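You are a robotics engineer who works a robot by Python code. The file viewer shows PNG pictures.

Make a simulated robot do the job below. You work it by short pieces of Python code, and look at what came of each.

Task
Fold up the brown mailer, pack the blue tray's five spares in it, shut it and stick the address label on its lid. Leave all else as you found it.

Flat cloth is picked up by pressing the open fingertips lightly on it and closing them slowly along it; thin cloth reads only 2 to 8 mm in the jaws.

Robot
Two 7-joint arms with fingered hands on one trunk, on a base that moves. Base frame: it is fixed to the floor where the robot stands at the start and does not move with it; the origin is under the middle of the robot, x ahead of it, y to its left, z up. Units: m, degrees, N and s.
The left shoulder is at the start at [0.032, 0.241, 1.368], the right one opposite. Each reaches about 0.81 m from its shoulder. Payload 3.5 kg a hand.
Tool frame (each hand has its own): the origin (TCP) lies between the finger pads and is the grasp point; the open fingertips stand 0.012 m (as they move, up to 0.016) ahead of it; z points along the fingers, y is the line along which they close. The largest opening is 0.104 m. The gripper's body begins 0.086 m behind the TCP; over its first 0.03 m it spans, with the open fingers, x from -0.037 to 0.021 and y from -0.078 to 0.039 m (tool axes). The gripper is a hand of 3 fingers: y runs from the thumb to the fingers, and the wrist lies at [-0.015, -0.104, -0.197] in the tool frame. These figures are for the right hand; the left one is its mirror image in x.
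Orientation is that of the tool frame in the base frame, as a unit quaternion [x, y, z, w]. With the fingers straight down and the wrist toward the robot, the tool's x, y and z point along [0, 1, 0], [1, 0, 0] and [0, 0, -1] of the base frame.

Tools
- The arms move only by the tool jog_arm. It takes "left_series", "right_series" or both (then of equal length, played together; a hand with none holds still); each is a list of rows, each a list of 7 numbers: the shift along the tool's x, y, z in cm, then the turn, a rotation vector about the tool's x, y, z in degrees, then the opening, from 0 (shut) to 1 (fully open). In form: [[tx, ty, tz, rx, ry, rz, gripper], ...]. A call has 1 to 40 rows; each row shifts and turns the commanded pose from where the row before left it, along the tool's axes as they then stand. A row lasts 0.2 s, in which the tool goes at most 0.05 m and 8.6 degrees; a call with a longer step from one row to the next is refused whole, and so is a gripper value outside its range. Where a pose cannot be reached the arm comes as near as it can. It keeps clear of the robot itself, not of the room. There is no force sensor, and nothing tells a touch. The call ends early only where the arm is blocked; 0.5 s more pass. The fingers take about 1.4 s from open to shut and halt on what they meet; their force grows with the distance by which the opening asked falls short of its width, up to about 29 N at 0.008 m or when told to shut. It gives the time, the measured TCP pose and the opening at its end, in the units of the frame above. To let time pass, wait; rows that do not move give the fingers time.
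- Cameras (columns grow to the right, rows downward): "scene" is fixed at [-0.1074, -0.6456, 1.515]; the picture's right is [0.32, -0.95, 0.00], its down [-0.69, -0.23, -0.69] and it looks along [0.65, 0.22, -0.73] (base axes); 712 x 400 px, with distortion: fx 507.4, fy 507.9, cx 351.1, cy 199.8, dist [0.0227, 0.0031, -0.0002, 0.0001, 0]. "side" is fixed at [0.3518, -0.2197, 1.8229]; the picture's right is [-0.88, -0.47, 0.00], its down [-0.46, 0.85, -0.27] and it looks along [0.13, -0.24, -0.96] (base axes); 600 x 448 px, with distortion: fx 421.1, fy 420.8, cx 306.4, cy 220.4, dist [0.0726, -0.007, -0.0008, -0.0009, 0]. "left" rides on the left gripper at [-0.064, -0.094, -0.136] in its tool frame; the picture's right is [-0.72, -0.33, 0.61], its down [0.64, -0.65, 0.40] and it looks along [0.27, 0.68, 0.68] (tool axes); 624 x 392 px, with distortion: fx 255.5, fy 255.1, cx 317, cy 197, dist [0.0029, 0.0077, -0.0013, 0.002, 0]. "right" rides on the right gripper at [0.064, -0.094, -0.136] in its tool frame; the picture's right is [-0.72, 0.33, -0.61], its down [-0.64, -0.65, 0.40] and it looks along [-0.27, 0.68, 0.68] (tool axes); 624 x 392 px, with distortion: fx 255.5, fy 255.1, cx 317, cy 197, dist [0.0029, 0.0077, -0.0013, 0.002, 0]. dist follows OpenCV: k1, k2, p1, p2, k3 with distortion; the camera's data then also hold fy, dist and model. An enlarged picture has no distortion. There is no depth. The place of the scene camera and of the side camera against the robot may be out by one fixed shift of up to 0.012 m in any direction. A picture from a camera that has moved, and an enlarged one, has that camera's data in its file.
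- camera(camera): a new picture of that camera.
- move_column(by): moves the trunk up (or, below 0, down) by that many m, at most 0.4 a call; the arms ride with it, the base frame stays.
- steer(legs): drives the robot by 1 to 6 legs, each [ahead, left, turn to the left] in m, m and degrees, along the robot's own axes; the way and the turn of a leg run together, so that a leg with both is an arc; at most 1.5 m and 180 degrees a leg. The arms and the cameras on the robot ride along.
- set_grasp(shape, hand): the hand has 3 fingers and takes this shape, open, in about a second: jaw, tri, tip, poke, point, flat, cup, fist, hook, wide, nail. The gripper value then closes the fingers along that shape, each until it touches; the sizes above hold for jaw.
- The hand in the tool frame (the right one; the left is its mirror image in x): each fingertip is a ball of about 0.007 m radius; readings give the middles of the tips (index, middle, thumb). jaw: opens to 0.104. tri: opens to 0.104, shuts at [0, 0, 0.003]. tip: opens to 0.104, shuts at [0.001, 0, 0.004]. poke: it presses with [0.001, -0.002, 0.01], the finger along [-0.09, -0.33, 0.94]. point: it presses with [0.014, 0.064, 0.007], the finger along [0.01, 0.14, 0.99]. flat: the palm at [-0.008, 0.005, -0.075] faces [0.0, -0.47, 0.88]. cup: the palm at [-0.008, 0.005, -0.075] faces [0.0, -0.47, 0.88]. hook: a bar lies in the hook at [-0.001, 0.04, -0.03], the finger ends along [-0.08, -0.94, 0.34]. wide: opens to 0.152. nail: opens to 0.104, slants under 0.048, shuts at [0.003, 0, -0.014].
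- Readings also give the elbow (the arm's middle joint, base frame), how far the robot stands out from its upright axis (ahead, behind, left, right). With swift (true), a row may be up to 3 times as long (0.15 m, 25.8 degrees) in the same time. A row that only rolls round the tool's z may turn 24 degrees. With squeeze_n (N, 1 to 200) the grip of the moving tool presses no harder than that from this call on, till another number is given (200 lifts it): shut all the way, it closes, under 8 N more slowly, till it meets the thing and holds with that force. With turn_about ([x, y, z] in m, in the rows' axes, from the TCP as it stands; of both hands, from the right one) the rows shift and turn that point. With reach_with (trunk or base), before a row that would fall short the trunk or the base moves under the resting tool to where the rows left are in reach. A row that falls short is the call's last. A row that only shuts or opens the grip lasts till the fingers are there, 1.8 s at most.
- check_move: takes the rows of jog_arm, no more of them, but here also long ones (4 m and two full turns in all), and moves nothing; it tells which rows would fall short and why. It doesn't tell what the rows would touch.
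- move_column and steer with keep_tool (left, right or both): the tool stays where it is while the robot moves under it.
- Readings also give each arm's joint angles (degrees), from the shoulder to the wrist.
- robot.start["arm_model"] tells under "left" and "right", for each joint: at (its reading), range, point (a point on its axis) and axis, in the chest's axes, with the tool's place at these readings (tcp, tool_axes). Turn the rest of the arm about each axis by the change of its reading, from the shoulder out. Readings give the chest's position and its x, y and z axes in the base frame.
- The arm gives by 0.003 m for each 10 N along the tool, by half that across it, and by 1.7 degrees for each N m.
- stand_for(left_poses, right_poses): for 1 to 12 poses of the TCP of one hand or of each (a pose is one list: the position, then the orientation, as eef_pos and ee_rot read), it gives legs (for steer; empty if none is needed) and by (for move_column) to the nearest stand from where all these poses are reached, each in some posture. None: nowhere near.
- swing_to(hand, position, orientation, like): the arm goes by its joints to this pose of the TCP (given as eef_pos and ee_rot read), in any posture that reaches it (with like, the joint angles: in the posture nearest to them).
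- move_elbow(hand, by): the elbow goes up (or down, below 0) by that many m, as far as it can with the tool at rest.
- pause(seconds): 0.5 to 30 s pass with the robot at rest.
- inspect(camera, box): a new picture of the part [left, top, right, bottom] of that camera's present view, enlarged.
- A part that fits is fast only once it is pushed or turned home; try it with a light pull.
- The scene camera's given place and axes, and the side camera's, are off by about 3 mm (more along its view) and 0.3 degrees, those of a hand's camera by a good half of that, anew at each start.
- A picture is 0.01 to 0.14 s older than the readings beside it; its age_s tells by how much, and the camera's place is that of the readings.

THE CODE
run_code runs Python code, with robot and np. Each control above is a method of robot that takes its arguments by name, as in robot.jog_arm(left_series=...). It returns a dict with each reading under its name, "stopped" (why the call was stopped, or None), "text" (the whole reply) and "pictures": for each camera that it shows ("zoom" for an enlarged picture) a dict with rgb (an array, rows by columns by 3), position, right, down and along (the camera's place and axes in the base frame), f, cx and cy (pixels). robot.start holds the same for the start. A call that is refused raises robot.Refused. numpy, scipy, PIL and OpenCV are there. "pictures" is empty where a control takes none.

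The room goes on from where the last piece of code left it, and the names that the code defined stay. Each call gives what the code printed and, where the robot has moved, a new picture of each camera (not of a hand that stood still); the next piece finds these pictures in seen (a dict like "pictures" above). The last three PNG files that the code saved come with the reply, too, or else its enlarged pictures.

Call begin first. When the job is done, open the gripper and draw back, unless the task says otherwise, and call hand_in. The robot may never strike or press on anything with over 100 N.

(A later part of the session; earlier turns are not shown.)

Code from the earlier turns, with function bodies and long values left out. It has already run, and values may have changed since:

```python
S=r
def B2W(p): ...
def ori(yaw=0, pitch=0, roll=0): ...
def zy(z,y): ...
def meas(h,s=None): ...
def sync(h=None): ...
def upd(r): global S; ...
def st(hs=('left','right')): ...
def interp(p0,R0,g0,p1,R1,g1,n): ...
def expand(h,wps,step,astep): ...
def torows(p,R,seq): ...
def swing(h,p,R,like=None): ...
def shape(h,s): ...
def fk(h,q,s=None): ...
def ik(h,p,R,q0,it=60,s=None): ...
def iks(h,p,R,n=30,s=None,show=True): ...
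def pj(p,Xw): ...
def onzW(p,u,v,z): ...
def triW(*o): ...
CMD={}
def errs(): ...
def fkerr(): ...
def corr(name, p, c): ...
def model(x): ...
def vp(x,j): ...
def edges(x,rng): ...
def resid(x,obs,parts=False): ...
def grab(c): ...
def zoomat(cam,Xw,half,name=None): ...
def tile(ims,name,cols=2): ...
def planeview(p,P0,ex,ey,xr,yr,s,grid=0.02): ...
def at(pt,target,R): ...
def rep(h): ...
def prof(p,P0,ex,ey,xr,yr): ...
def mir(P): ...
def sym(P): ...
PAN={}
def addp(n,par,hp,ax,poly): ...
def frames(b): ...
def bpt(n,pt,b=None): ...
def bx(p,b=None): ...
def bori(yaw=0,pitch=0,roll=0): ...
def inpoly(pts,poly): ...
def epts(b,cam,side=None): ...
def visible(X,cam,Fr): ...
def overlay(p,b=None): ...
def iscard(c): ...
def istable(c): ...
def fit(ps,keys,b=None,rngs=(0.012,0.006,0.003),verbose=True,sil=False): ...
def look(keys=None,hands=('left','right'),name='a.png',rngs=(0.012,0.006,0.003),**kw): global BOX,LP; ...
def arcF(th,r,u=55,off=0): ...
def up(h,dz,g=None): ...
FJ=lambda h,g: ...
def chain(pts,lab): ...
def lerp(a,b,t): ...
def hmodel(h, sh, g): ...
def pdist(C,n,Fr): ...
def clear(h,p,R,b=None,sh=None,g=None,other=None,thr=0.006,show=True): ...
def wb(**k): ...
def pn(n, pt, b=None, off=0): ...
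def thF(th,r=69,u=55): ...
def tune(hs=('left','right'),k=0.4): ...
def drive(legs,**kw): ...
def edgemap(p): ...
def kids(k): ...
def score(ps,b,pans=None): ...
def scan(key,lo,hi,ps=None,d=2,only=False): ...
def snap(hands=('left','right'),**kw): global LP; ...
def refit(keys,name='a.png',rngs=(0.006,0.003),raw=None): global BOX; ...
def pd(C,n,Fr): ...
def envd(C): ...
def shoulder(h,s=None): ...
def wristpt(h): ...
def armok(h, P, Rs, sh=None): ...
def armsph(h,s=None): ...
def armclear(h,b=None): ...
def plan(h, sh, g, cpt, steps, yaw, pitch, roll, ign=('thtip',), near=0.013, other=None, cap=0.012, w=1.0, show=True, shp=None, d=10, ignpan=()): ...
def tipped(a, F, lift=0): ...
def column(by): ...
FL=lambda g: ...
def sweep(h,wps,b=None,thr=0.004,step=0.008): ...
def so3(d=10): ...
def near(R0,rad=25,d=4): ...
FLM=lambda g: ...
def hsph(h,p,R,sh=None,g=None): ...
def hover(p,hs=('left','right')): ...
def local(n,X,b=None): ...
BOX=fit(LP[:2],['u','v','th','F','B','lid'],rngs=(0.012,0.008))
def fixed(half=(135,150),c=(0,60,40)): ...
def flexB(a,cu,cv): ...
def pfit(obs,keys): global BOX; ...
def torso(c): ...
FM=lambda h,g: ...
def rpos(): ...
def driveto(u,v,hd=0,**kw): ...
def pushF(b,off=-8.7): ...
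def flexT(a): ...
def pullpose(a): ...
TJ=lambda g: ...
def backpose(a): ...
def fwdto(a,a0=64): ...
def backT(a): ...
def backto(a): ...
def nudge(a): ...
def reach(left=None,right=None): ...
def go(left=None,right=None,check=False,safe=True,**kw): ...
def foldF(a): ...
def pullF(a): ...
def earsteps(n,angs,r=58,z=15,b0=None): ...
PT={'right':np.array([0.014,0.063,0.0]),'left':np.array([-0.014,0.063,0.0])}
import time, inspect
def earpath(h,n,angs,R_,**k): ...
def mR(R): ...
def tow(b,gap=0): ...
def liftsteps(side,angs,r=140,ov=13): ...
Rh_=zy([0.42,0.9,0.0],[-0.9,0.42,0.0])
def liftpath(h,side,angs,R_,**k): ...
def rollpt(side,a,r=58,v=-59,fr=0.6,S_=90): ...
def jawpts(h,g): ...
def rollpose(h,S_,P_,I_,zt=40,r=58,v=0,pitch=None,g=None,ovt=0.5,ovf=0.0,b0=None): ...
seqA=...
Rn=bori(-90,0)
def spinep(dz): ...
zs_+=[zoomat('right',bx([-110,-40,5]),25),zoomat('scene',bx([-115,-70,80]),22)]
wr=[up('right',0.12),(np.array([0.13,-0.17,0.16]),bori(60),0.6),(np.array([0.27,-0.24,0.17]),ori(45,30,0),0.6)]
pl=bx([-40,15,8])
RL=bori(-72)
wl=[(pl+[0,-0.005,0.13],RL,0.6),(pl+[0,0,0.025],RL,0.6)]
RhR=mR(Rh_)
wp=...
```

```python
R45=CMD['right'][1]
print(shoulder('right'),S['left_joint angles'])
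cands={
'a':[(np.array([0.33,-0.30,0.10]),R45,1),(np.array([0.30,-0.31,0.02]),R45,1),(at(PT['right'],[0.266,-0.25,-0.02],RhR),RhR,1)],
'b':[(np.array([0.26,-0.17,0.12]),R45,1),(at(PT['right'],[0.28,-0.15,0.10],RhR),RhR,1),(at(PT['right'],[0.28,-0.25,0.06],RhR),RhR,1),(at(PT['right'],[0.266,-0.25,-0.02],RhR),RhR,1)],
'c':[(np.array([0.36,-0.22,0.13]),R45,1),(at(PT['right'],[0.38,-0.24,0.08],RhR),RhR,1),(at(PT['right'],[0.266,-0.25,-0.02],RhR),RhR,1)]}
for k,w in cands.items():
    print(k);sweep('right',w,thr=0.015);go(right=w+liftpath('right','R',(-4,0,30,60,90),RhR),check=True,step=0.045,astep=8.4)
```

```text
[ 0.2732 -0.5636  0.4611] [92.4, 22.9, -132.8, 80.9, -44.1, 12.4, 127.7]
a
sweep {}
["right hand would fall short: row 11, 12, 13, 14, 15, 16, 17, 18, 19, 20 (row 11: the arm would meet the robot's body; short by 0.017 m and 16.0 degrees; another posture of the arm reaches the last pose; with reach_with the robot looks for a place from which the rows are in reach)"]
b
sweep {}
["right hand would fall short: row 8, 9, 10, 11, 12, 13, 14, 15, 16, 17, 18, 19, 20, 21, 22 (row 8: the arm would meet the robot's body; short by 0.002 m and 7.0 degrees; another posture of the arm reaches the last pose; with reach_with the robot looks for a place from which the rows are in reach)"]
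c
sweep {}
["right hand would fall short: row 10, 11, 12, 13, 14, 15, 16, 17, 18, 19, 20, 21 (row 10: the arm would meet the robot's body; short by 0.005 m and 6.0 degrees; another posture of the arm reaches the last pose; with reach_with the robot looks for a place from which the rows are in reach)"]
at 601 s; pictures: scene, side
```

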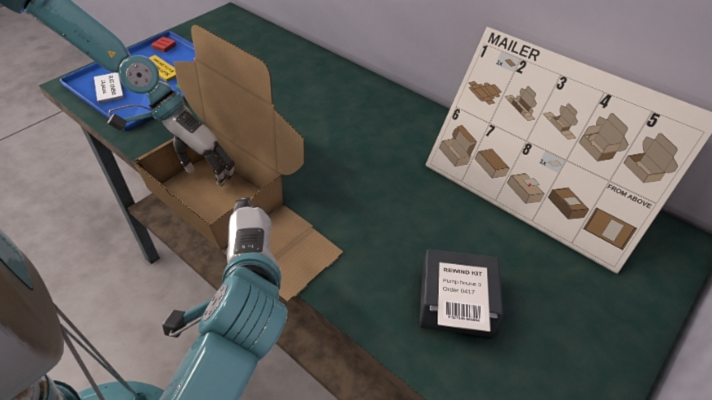

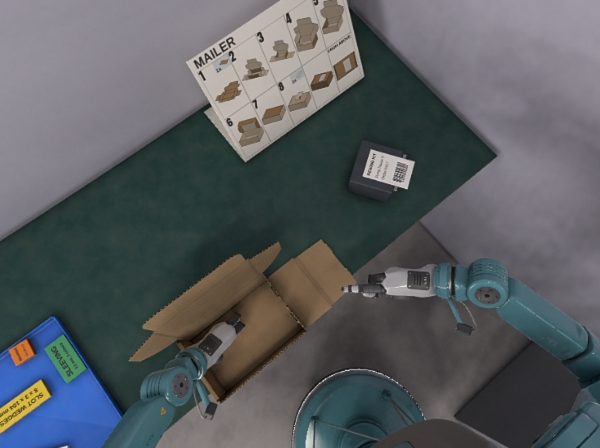

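```python
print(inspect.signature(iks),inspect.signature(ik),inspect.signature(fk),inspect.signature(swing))
print([(j['range']) for j in robot.start['arm_model']['right']['joints']] if 'joints' in robot.start['arm_model']['right'] else robot.start['arm_model']['right'])
pT=at(PT['right'],[0.33,-0.25,0.12],RhR)
r=iks('right',pT,RhR);print(r)
```

```text
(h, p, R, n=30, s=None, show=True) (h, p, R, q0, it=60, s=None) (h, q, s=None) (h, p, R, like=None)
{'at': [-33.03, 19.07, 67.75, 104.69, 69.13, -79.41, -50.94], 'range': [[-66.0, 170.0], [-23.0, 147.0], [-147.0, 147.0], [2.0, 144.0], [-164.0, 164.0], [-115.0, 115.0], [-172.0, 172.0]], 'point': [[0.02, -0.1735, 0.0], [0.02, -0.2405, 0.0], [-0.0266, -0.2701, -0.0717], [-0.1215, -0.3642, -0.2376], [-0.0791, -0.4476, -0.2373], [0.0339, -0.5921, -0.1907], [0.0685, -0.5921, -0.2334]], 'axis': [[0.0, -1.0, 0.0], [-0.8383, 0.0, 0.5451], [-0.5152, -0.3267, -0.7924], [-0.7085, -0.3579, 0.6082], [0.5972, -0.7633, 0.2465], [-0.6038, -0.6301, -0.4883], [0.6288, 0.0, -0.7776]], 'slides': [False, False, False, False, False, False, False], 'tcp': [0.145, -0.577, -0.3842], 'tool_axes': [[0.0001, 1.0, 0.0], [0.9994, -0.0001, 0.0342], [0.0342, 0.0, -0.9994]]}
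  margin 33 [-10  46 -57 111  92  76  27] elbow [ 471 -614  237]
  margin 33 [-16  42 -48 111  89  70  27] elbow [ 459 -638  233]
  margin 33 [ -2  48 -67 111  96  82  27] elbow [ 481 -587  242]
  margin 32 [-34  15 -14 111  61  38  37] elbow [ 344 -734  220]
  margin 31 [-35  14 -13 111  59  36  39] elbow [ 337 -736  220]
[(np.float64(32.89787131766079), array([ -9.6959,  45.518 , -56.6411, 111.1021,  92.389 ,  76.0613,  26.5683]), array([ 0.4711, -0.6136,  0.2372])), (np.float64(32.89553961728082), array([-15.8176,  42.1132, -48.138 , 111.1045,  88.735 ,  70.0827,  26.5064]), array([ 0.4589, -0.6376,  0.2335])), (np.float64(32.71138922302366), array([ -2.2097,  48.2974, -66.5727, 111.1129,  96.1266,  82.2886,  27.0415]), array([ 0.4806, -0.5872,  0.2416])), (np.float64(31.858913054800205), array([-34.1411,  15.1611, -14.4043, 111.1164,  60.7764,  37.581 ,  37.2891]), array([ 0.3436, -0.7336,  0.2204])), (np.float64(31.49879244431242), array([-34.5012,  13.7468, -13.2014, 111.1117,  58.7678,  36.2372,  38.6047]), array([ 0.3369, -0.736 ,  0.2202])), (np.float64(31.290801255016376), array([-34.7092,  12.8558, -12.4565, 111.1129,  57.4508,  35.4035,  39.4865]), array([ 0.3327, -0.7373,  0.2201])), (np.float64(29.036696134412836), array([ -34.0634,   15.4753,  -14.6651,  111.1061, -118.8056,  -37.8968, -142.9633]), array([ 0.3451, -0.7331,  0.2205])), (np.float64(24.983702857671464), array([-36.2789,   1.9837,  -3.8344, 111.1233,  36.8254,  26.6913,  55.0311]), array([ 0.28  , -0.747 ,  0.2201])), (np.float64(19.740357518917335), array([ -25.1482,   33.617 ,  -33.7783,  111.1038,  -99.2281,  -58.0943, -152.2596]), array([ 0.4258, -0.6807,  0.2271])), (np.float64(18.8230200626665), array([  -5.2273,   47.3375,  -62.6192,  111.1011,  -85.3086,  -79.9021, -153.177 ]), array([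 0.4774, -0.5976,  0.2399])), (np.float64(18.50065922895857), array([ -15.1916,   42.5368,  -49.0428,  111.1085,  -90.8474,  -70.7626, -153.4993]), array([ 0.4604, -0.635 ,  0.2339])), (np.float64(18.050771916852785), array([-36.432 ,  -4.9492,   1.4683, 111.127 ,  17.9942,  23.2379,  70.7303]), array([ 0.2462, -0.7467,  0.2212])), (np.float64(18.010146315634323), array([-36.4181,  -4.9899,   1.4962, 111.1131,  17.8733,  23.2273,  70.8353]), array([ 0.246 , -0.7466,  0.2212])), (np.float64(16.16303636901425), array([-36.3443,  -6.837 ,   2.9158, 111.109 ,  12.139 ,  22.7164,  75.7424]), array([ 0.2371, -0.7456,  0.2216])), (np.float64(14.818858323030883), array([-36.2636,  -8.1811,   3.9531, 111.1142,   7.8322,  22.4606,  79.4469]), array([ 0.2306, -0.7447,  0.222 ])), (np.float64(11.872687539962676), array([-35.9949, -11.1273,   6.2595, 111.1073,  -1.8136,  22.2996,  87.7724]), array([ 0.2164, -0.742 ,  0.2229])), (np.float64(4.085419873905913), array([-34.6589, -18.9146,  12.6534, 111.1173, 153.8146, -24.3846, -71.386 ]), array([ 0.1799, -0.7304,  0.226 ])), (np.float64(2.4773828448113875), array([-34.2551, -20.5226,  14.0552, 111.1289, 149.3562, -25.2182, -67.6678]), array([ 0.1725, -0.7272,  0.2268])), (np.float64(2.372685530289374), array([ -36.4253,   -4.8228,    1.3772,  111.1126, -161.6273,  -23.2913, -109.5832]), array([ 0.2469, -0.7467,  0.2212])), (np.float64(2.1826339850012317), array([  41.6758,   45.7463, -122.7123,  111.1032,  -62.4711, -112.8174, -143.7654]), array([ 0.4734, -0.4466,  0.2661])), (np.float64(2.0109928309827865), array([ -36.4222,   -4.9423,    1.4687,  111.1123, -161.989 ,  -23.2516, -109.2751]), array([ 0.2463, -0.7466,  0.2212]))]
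at 601 s; pictures: none, as the robot has not moved
```

```python
def simswing(h,q1,b=None,n=21):
    q0=np.array(S[h+'_joint angles']);worst=[]
    for t in np.linspace(0,1,n):
        p,R_=fk(h,q0+(np.array(q1)-q0)*t)[:2];C,r,l=hsph(h,p,R_);Fr=frames(b or BOX)
        d=min((pdist(C,n_,Fr)-r).min() for n_ in PAN);e=(envd(C)-r).min();worst.append((d,e,*p))
    w=np.array(worst);print('box %.0f env %.0f'%(w[:,0].min()*1000,w[:,1].min()*1000),'range',np.round(w[:,2:].min(0),2),np.round(w[:,2:].max(0),2))
q1=[-15.8,42.1,-48.1,111.1,88.7,70.1,26.5]
simswing('right',q1)
```

```text
box 107 env 122 range [ 0.22 -0.28  0.11] [ 0.27 -0.2   0.17]
at 601 s; pictures: none, as the robot has not moved
```

```python
swing('right',pT,RhR,like=q1);print(S['right_joint angles'])
go(left=[(pl+[0,0,0.012],RL,0.6),(pl,RL,0.6)],step=0.01);rep('left')
wp=[(at(PT['right'],[0.266,-0.25,-0.02],RhR),RhR,1)]
go(right=wp,step=0.025);tune('right');rep('right')
BOX.update(SR=0.,PR=0.,IR=0.)
go(right=liftpath('right','R',(-4,),RhR),step=0.01);rep('right')
go(right=liftpath('right','R',(0,10,20,30,40,50,60,70,80,90),RhR),step=0.008);rep('right')
BOX.update(SR=84.,PR=13.);snap();refit(['u','v','th','SR','PR'],'a.png',rngs=(0.006,0.004))
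```

```text
[-17.5, 41.5, -46.1, 112.0, 87.9, 68.8, 26.0]
left err [0.1 0.8 4.6] rot [ 0.  -0.4 -0. ] tips [[-6.0, -120.0, 8.7], [-11.2, -103.7, 8.8], [-80.7, -138.0, 9.6]] w 0.0605
right err [-1.   0.4 -0.8] rot [ 0.1 -0.1  0. ] tips [[264.3, -249.0, -21.5], [224.4, -330.4, -44.8], [246.6, -287.5, -18.9]] w 0.0
right err [ 0.2 -1.1 -0.3] rot [-0.1 -0.2  0.1] tips [[255.2, -202.2, -18.5], [215.4, -283.7, -41.4], [237.6, -240.7, -15.7]] w 0.0
right err [-0.7  1.3 -0.3] rot [-0.1 -0.1 -0. ] tips [[123.3, -200.0, 140.4], [83.9, -281.0, 117.1], [106.3, -238.0, 142.6]] w 0.0962
fit {'u': -4.2, 'v': -141.9, 'th': -0.3, 'SR': 82.2, 'PR': 17.8} n [602, 413, 336, 243] med 0.81
at 617 s; pictures: scene, right, left, side, a.png
```

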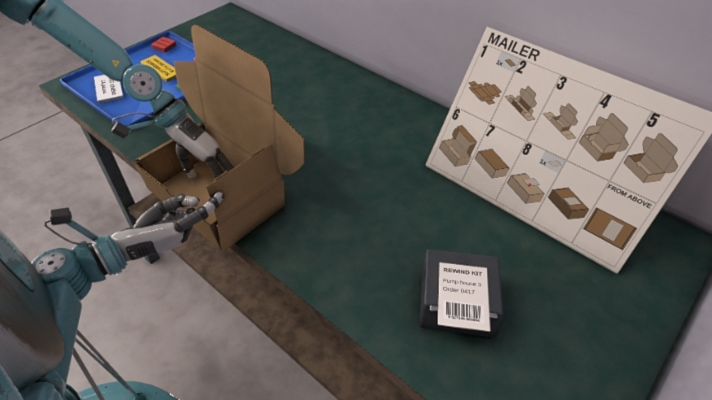

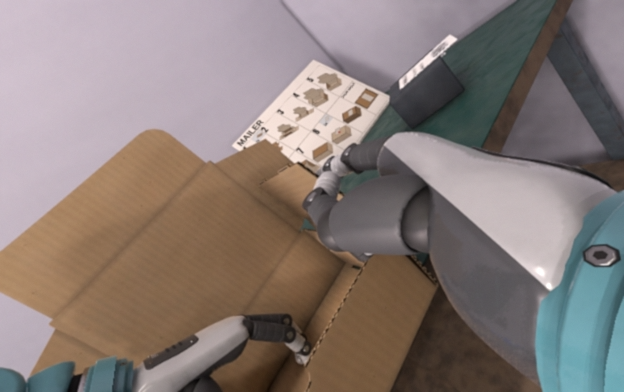

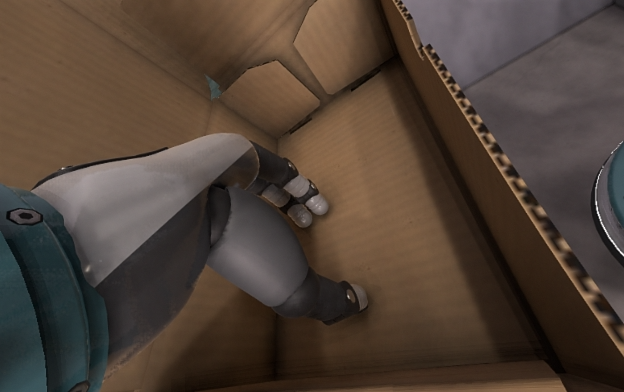

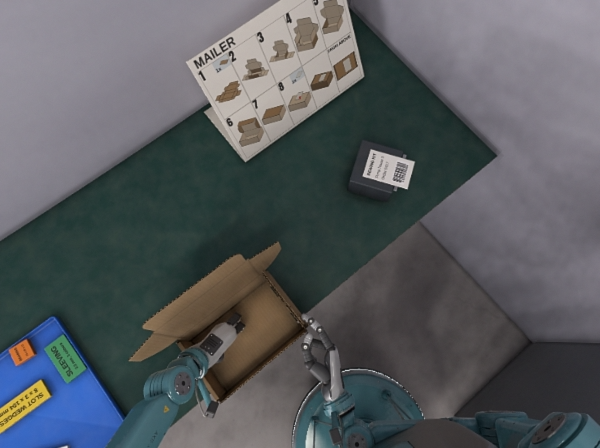

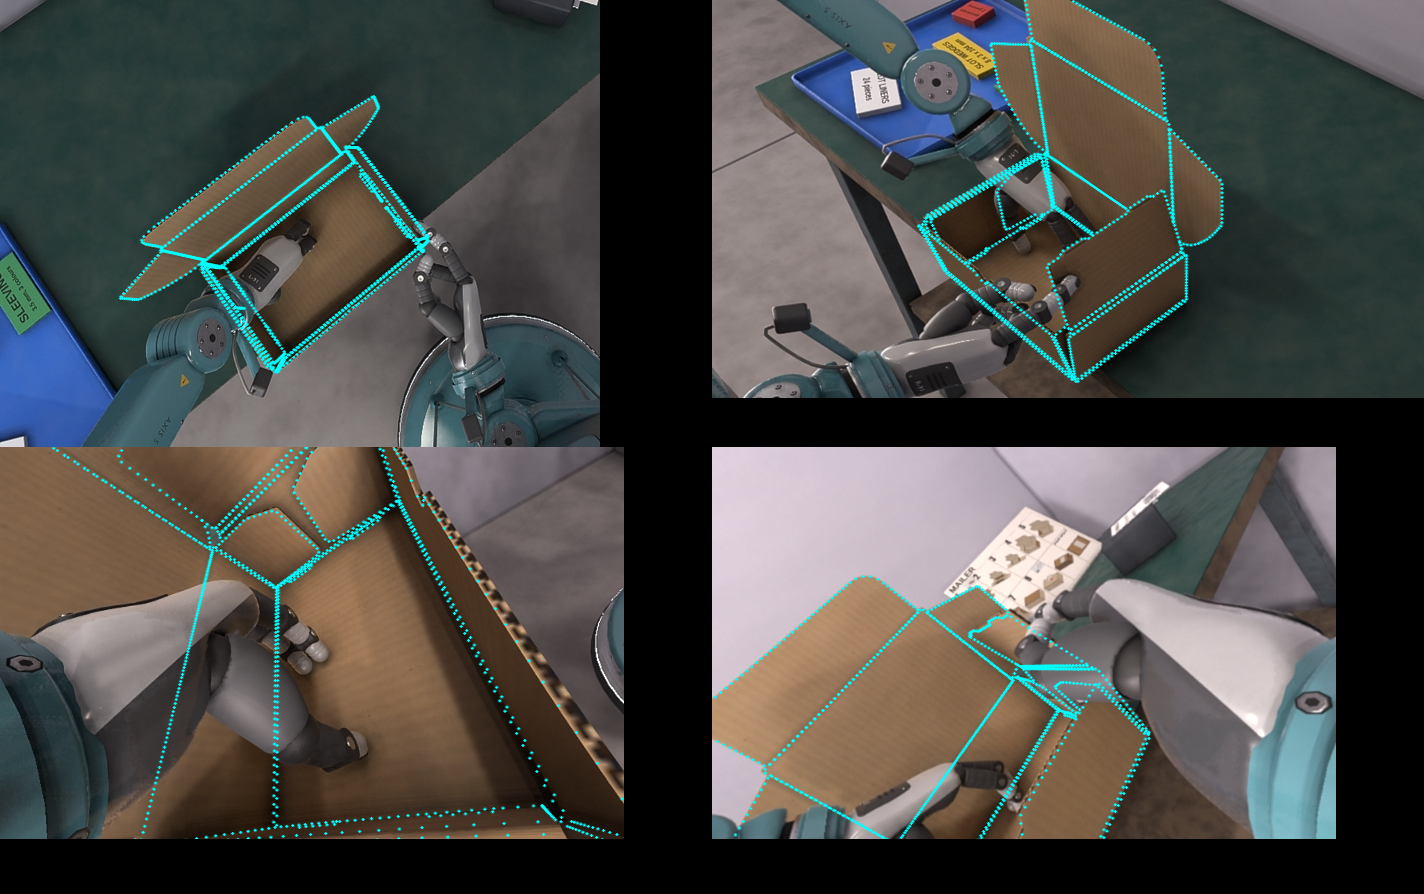

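```python
wp=[]
for a in (15,30,40,50,60,70,76):
    b,p=rollpt('R',a,r=56);wp.append((at(PT['right'],p,RhR),RhR,1))
go(right=wp,step=0.008);rep('right')
BOX.update(SR=90.,PR=65.,IR=7.);snap();refit(['u','v','th','SR','PR'],'a.png',rngs=(0.006,0.004))
wp=[]
for S_,a in ((90,60),(88,48),(80,42),(70,38),(60,34),(50,30),(45,26)):
    b,p=rollpt('R',a,r=56,fr=1,S_=S_);wp.append((at(PT['right'],p,RhR),RhR,1))
go(right=wp,step=0.008)
go(right=[(CMD['right'][0]+[0.02,-0.04,0.0],None,1)])
BOX.update(SR=60.,PR=35.,IR=0.)
snap();scan('PR',0,60);refit(['u','v','th','SR','PR'],'a.png',rngs=(0.006,0.003))
wp=[(np.array([0.262,-0.26,0.16]),mR(zy([0.45,0.75,-0.45],[-0.3,0.6,0.5])),1),(np.array([0.262,-0.22,0.17]),ori(50,42,0),1)]
wps=[rollpose('right',S_,P_,I_,**k)[1] for S_,P_,I_,k in seqA]
sweep('right',wp,thr=0.02)
go(right=wp+wps[:1]+wps[5:],check=True,step=0.045,astep=8.4)
```

```text
right err [-1.1 -0.6  2.8] rot [-0.1 -0.1 -0. ] tips [[56.9, -201.9, 111.3], [17.5, -282.9, 88.0], [39.9, -239.9, 113.5]] w 0.0962
fit {'u': -4.4, 'v': -141.7, 'th': -0.3, 'SR': 89.5, 'PR': 63.8} n [563, 478, 408, 238] med 0.87
scan PR 40.0 peak 10.2 med 4.1
fit {'u': -4.5, 'v': -141.8, 'th': -0.3, 'SR': 62.5, 'PR': 35.2} n [732, 453, 363, 283] med 0.80
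sweep {}
['every row is in reach']
at 627 s; pictures: scene, right, side, a.png
```

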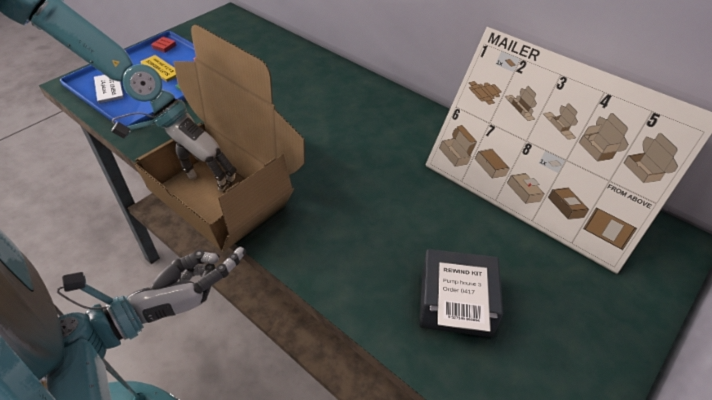

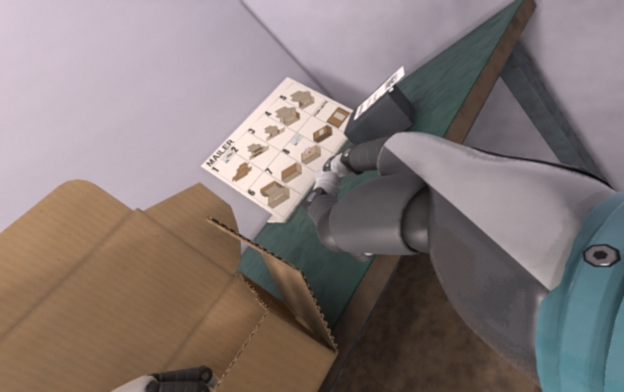

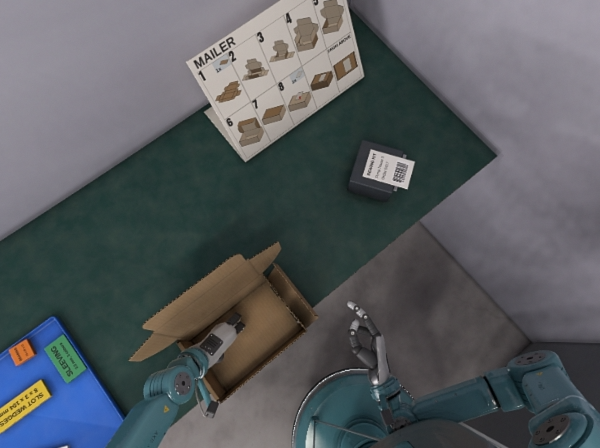

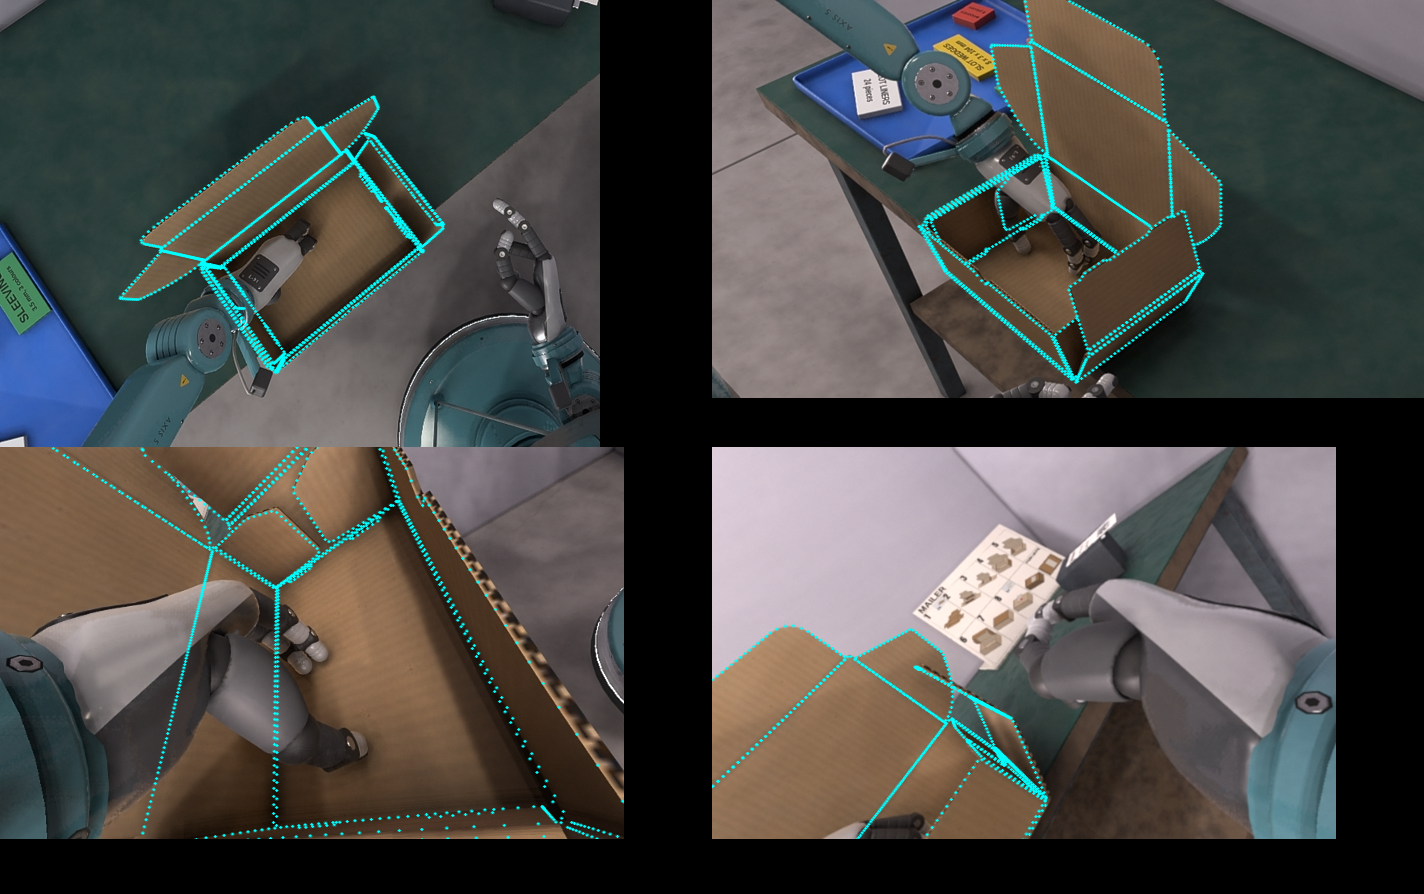

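```python
def envmin(h,wp,sh=None):
    o=[]
    for p,R_,g in expand(h,wp,0.01,4):
        C,r,l=hsph(h,p,R_,sh,g);k=C[:,2]>0.03;o.append((envd(C[k])-r[k]).min())
    return round(min(o)*1000)
go(right=wp,step=0.025)
shape('right','jaw')
w0=wps[0]
wp=[(w0[0]+[0.02,0,0.04],w0[1],w0[2]),(w0[0]+[0.0,0,0.005],w0[1],w0[2])]
sweep('right',wp,thr=0.005);e=envmin('right',wp+wps);print('env',e);assert e>15
go(right=wp,step=0.02);tune('right');rep('right');print(S['right_joint angles'])
go(right=wps[1:6],step=0.008,squeeze_n=29)
go(right=[wps[6]+(2,)]);rep('right')
BOX.update(SR=90.,PR=78.,IR=12.)
snap();refit(['u','v','th','SR','IR'],'a.png',rngs=(0.004,0.003))
```

```text
sweep {}
env 23
right err [ 0.4 -0.1 -0.4] rot [ 0.1  0.1 -0. ] tips [[173.9, -151.3, 135.3], [173.6, -134.8, 135.0], [243.2, -145.9, 73.4]] w 0.0763
[61.4, 43.6, -84.6, 58.8, -14.1, 69.8, 62.5]
right err [ 0.2 -1.1  0.2] rot [-0.3  0.  -0.1] tips [[51.4, -151.9, 88.8], [50.0, -134.4, 90.8], [122.7, -146.7, 43.6]] w 0.0748
fit {'u': -4.6, 'v': -141.5, 'th': -0.2, 'SR': 89.3, 'IR': 12.5} n [553, 422, 342, 237] med 0.79
at 640 s; pictures: scene, right, side, a.png
```

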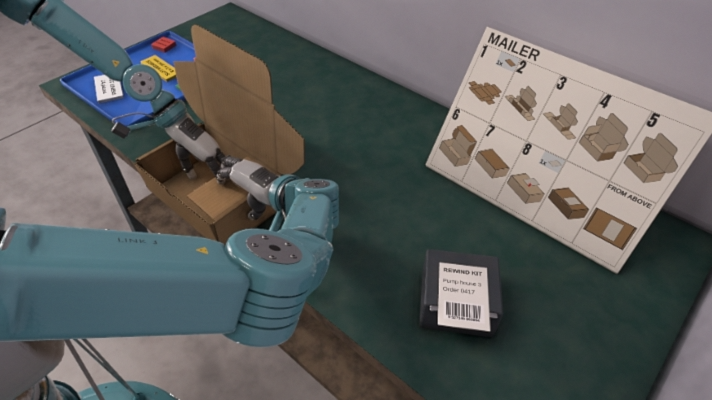

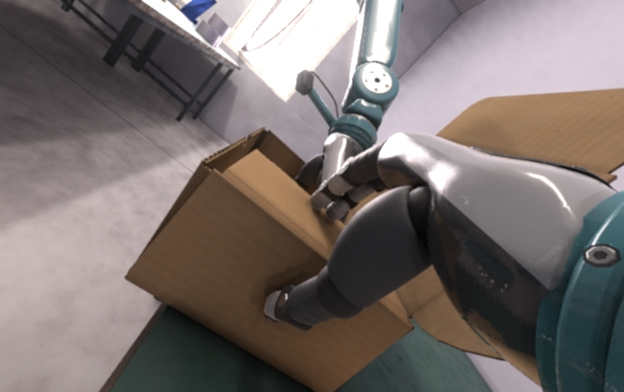

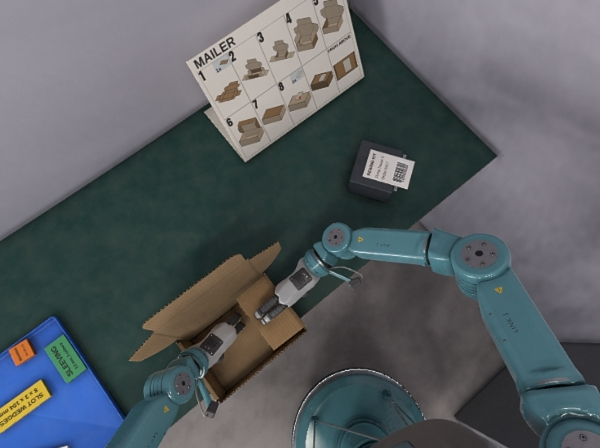

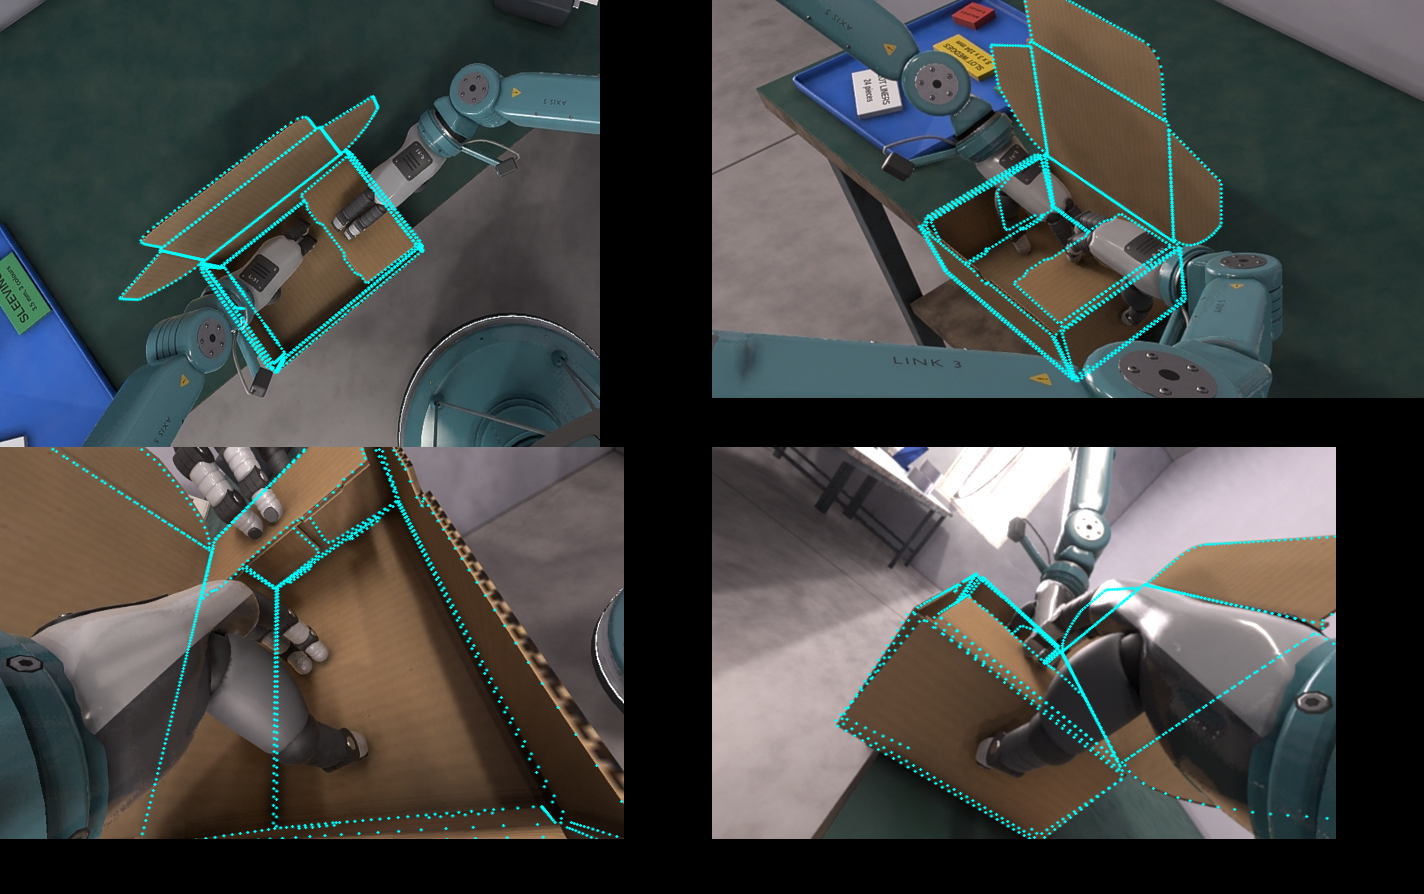

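```python
off=np.array([0.0006,0,0])
wq=[rollpose('right',*a,**k)[1] for a,k in [((90,86,20),dict(zt=42)),((90,88,32),dict(zt=40)),((90,88,46),dict(zt=36)),((90,88,60),dict(zt=30)),((90,86,77),dict(zt=26))]]
go(right=[(w[0]+off,w[1],w[2],2) for w in wq]);rep('right')
z1=zoomat('left',bx([105,-40,5]),35)
pm,Rm=meas('right');print(np.round(pm*1000,1))
p=np.array([bx([116.0,0,0])[0],pm[1],pm[2]+0.0015])
go(right=[(p,bori(90,7,0),0.0,3),(p,None,0.0,3)],squeeze_n=29);rep('right');rep('left')
z2=zoomat('left',bx([110,-40,5]),35);z3=zoomat('left',bx([110,40,5]),35);z4=zoomat('scene',bx([115,-70,80]),22)
tile([z1,z2,z3,z4],'b.png')
```

```text
right err [-0.7 -1.  -1. ] rot [-0.4  0.3 -0.2] tips [[76.3, -150.5, 28.3], [74.7, -134.0, 28.7], [125.1, -146.5, 27.6]] w 0.0391
[ 103.4 -145.4   30.4]
right err [-1.9 -0.   1.2] rot [ 0.1  0.1 -0.1] tips [[89.9, -149.5, 31.4], [88.7, -134.1, 32.2], [122.6, -146.1, 29.3]] w 0.0224
left err [-0.2  1.7  4.9] rot [ 0.  -0.1  0.2] tips [[-7.0, -120.1, 9.0], [-12.6, -103.9, 9.0], [-80.6, -137.6, 8.9]] w 0.061
at 644 s; pictures: scene, right, side, b.png
```

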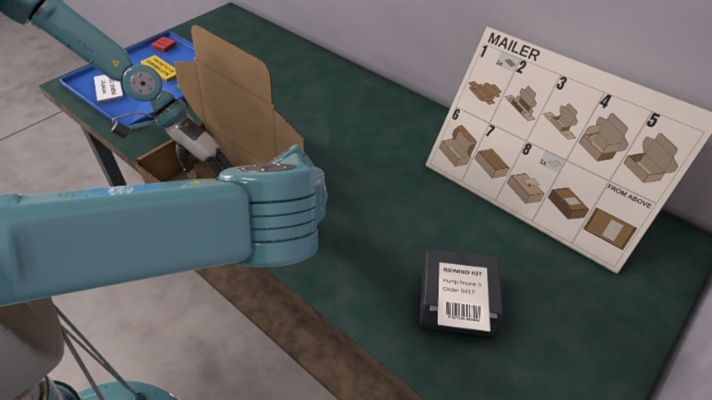

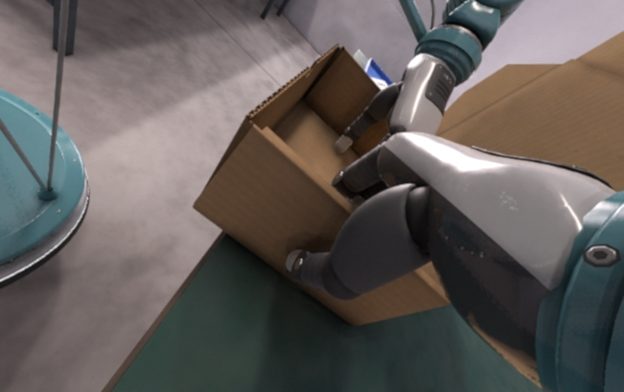

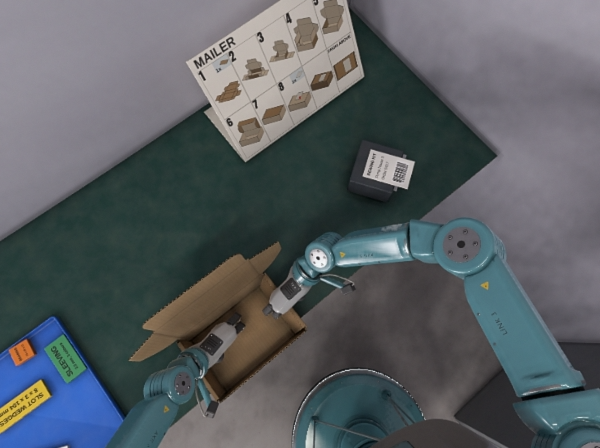

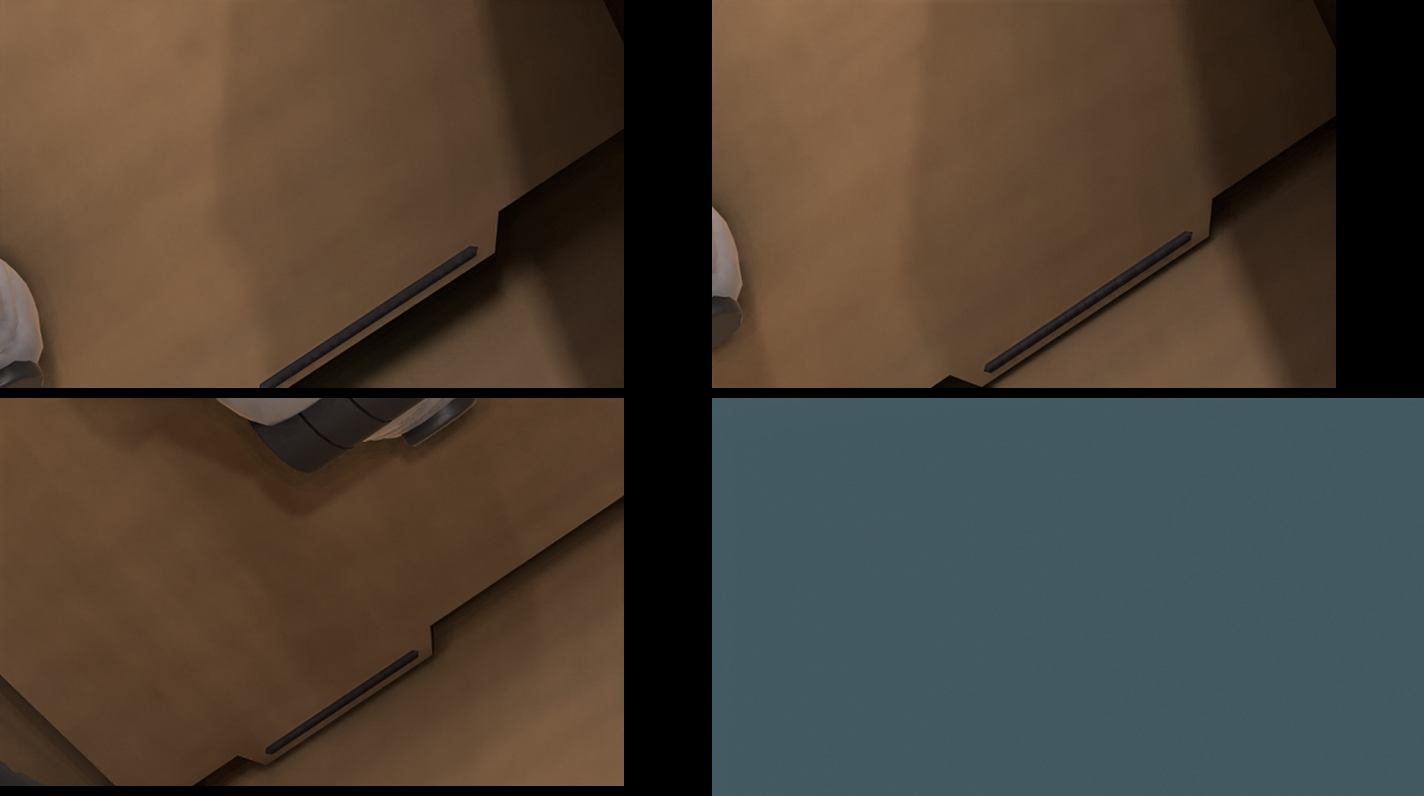

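```python
p=CMD['right'][0]+[0.0005,0,0.004]
go(right=[(p,bori(90,11,0),0.0,4),(p,None,0.0,2)],squeeze_n=29);rep('right');rep('left')
z2=zoomat('left',bx([110,-40,5]),35);z3=zoomat('left',bx([110,40,5]),35);z4=zoomat('right',bx([120,-30,10]),60);z1=zoomat('side',bx([115,0,80]),80)
tile([z1,z2,z3,z4],'b.png')
```

```text
right err [ 0.9 -0.  -1.8] rot [-0.1 -0.2 -0.2] tips [[103.1, -151.1, 32.9], [102.1, -134.2, 34.6], [121.1, -146.5, 31.5]] w 0.0111
left err [-0.3  2.   5.5] rot [ 0.1 -0.5  0.2] tips [[-8.1, -119.4, 9.5], [-13.1, -102.9, 11.1], [-81.4, -137.1, 10.8]] w 0.0611
at 645 s; pictures: scene, right, side, b.png
```

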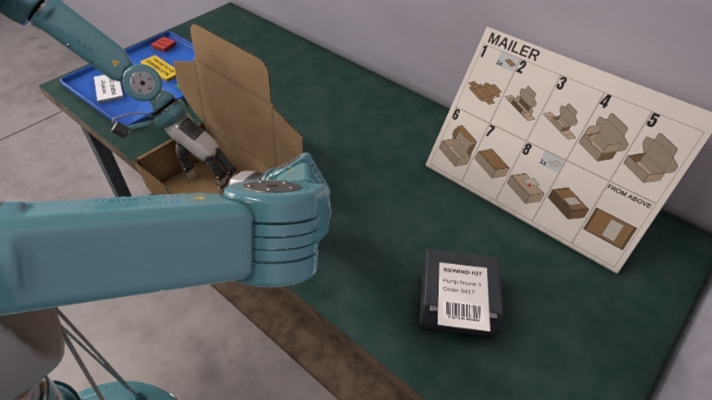

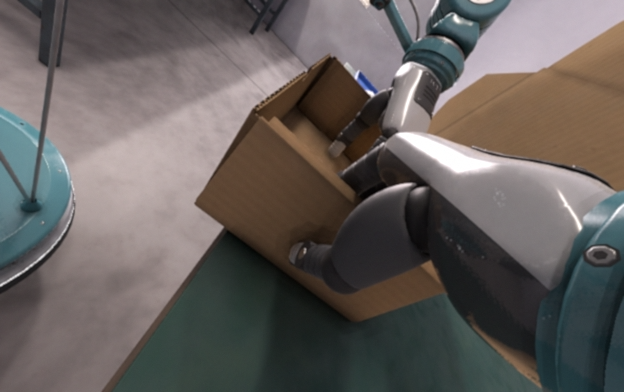

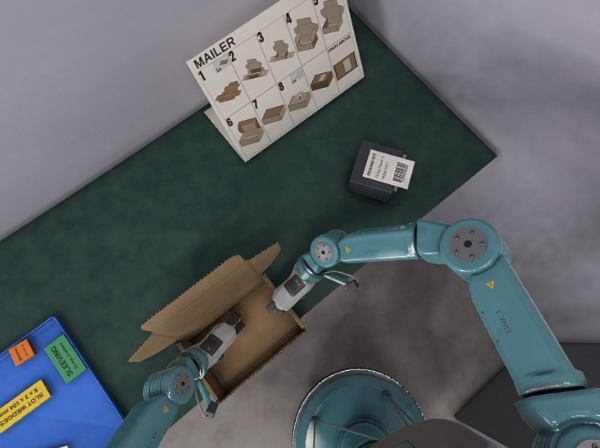

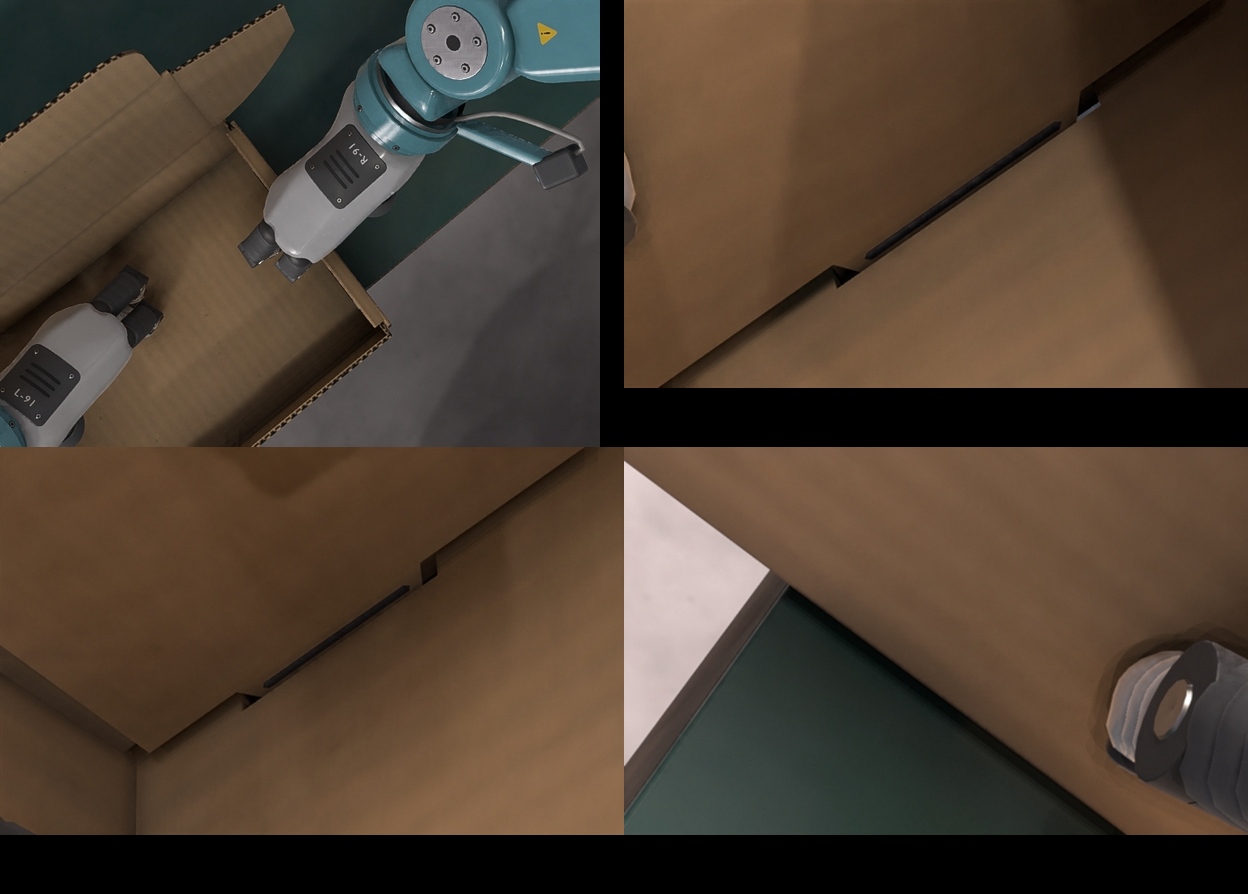

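```python
p=CMD['right'][0]+[0.0,0,-0.011]
go(right=[(p,bori(90,0,0),0.0,5)],squeeze_n=29);rep('right')
z1=zoomat('left',bx([110,-40,5]),35)
pm,Rm=meas('right');p=np.array([pm[0],pm[1],pm[2]-0.002])
go(right=[(p,None,0.0,2),(p,None,0.14,3),(p,None,0.3,3)]);rep('right');rep('left')
z2=zoomat('left',bx([110,-40,5]),35)
go(right=[(CMD['right'][0]+[0,0,0.085],bori(90,0,0),0.45)],step=0.015)
z3=zoomat('left',bx([110,0,5]),70);z4=zoomat('side',bx([115,0,80]),80)
tile([z1,z2,z3,z4],'b.png')
BOX.update(SR=90.,PR=82.,IR=97.)
snap();refit(['u','v','th','B'],'a.png',rngs=(0.004,0.003))
```

```text
right err [-0.1  1.4  6.5] rot [ 0.2  0.3 -0.2] tips [[103.7, -150.6, 29.7], [102.8, -132.4, 31.0], [122.4, -144.5, 29.2]] w 0.0099
right err [-2.9 -1.3 -0.5] rot [-0.1  0.1  0. ] tips [[86.7, -151.2, 25.1], [85.9, -134.3, 24.0], [133.1, -145.4, 25.9]] w 0.032
left err [-0.4  1.8  4.9] rot [ 0.1 -0.2  0.1] tips [[-7.6, -119.7, 9.6], [-12.4, -103.8, 8.6], [-81.5, -137.2, 10.3]] w 0.0612
fit {'u': -4.6, 'v': -141.6, 'th': -0.2, 'B': 85.1} n [590, 193, 330, 442] med 0.97
at 651 s; pictures: scene, right, side, b.png, a.png
```

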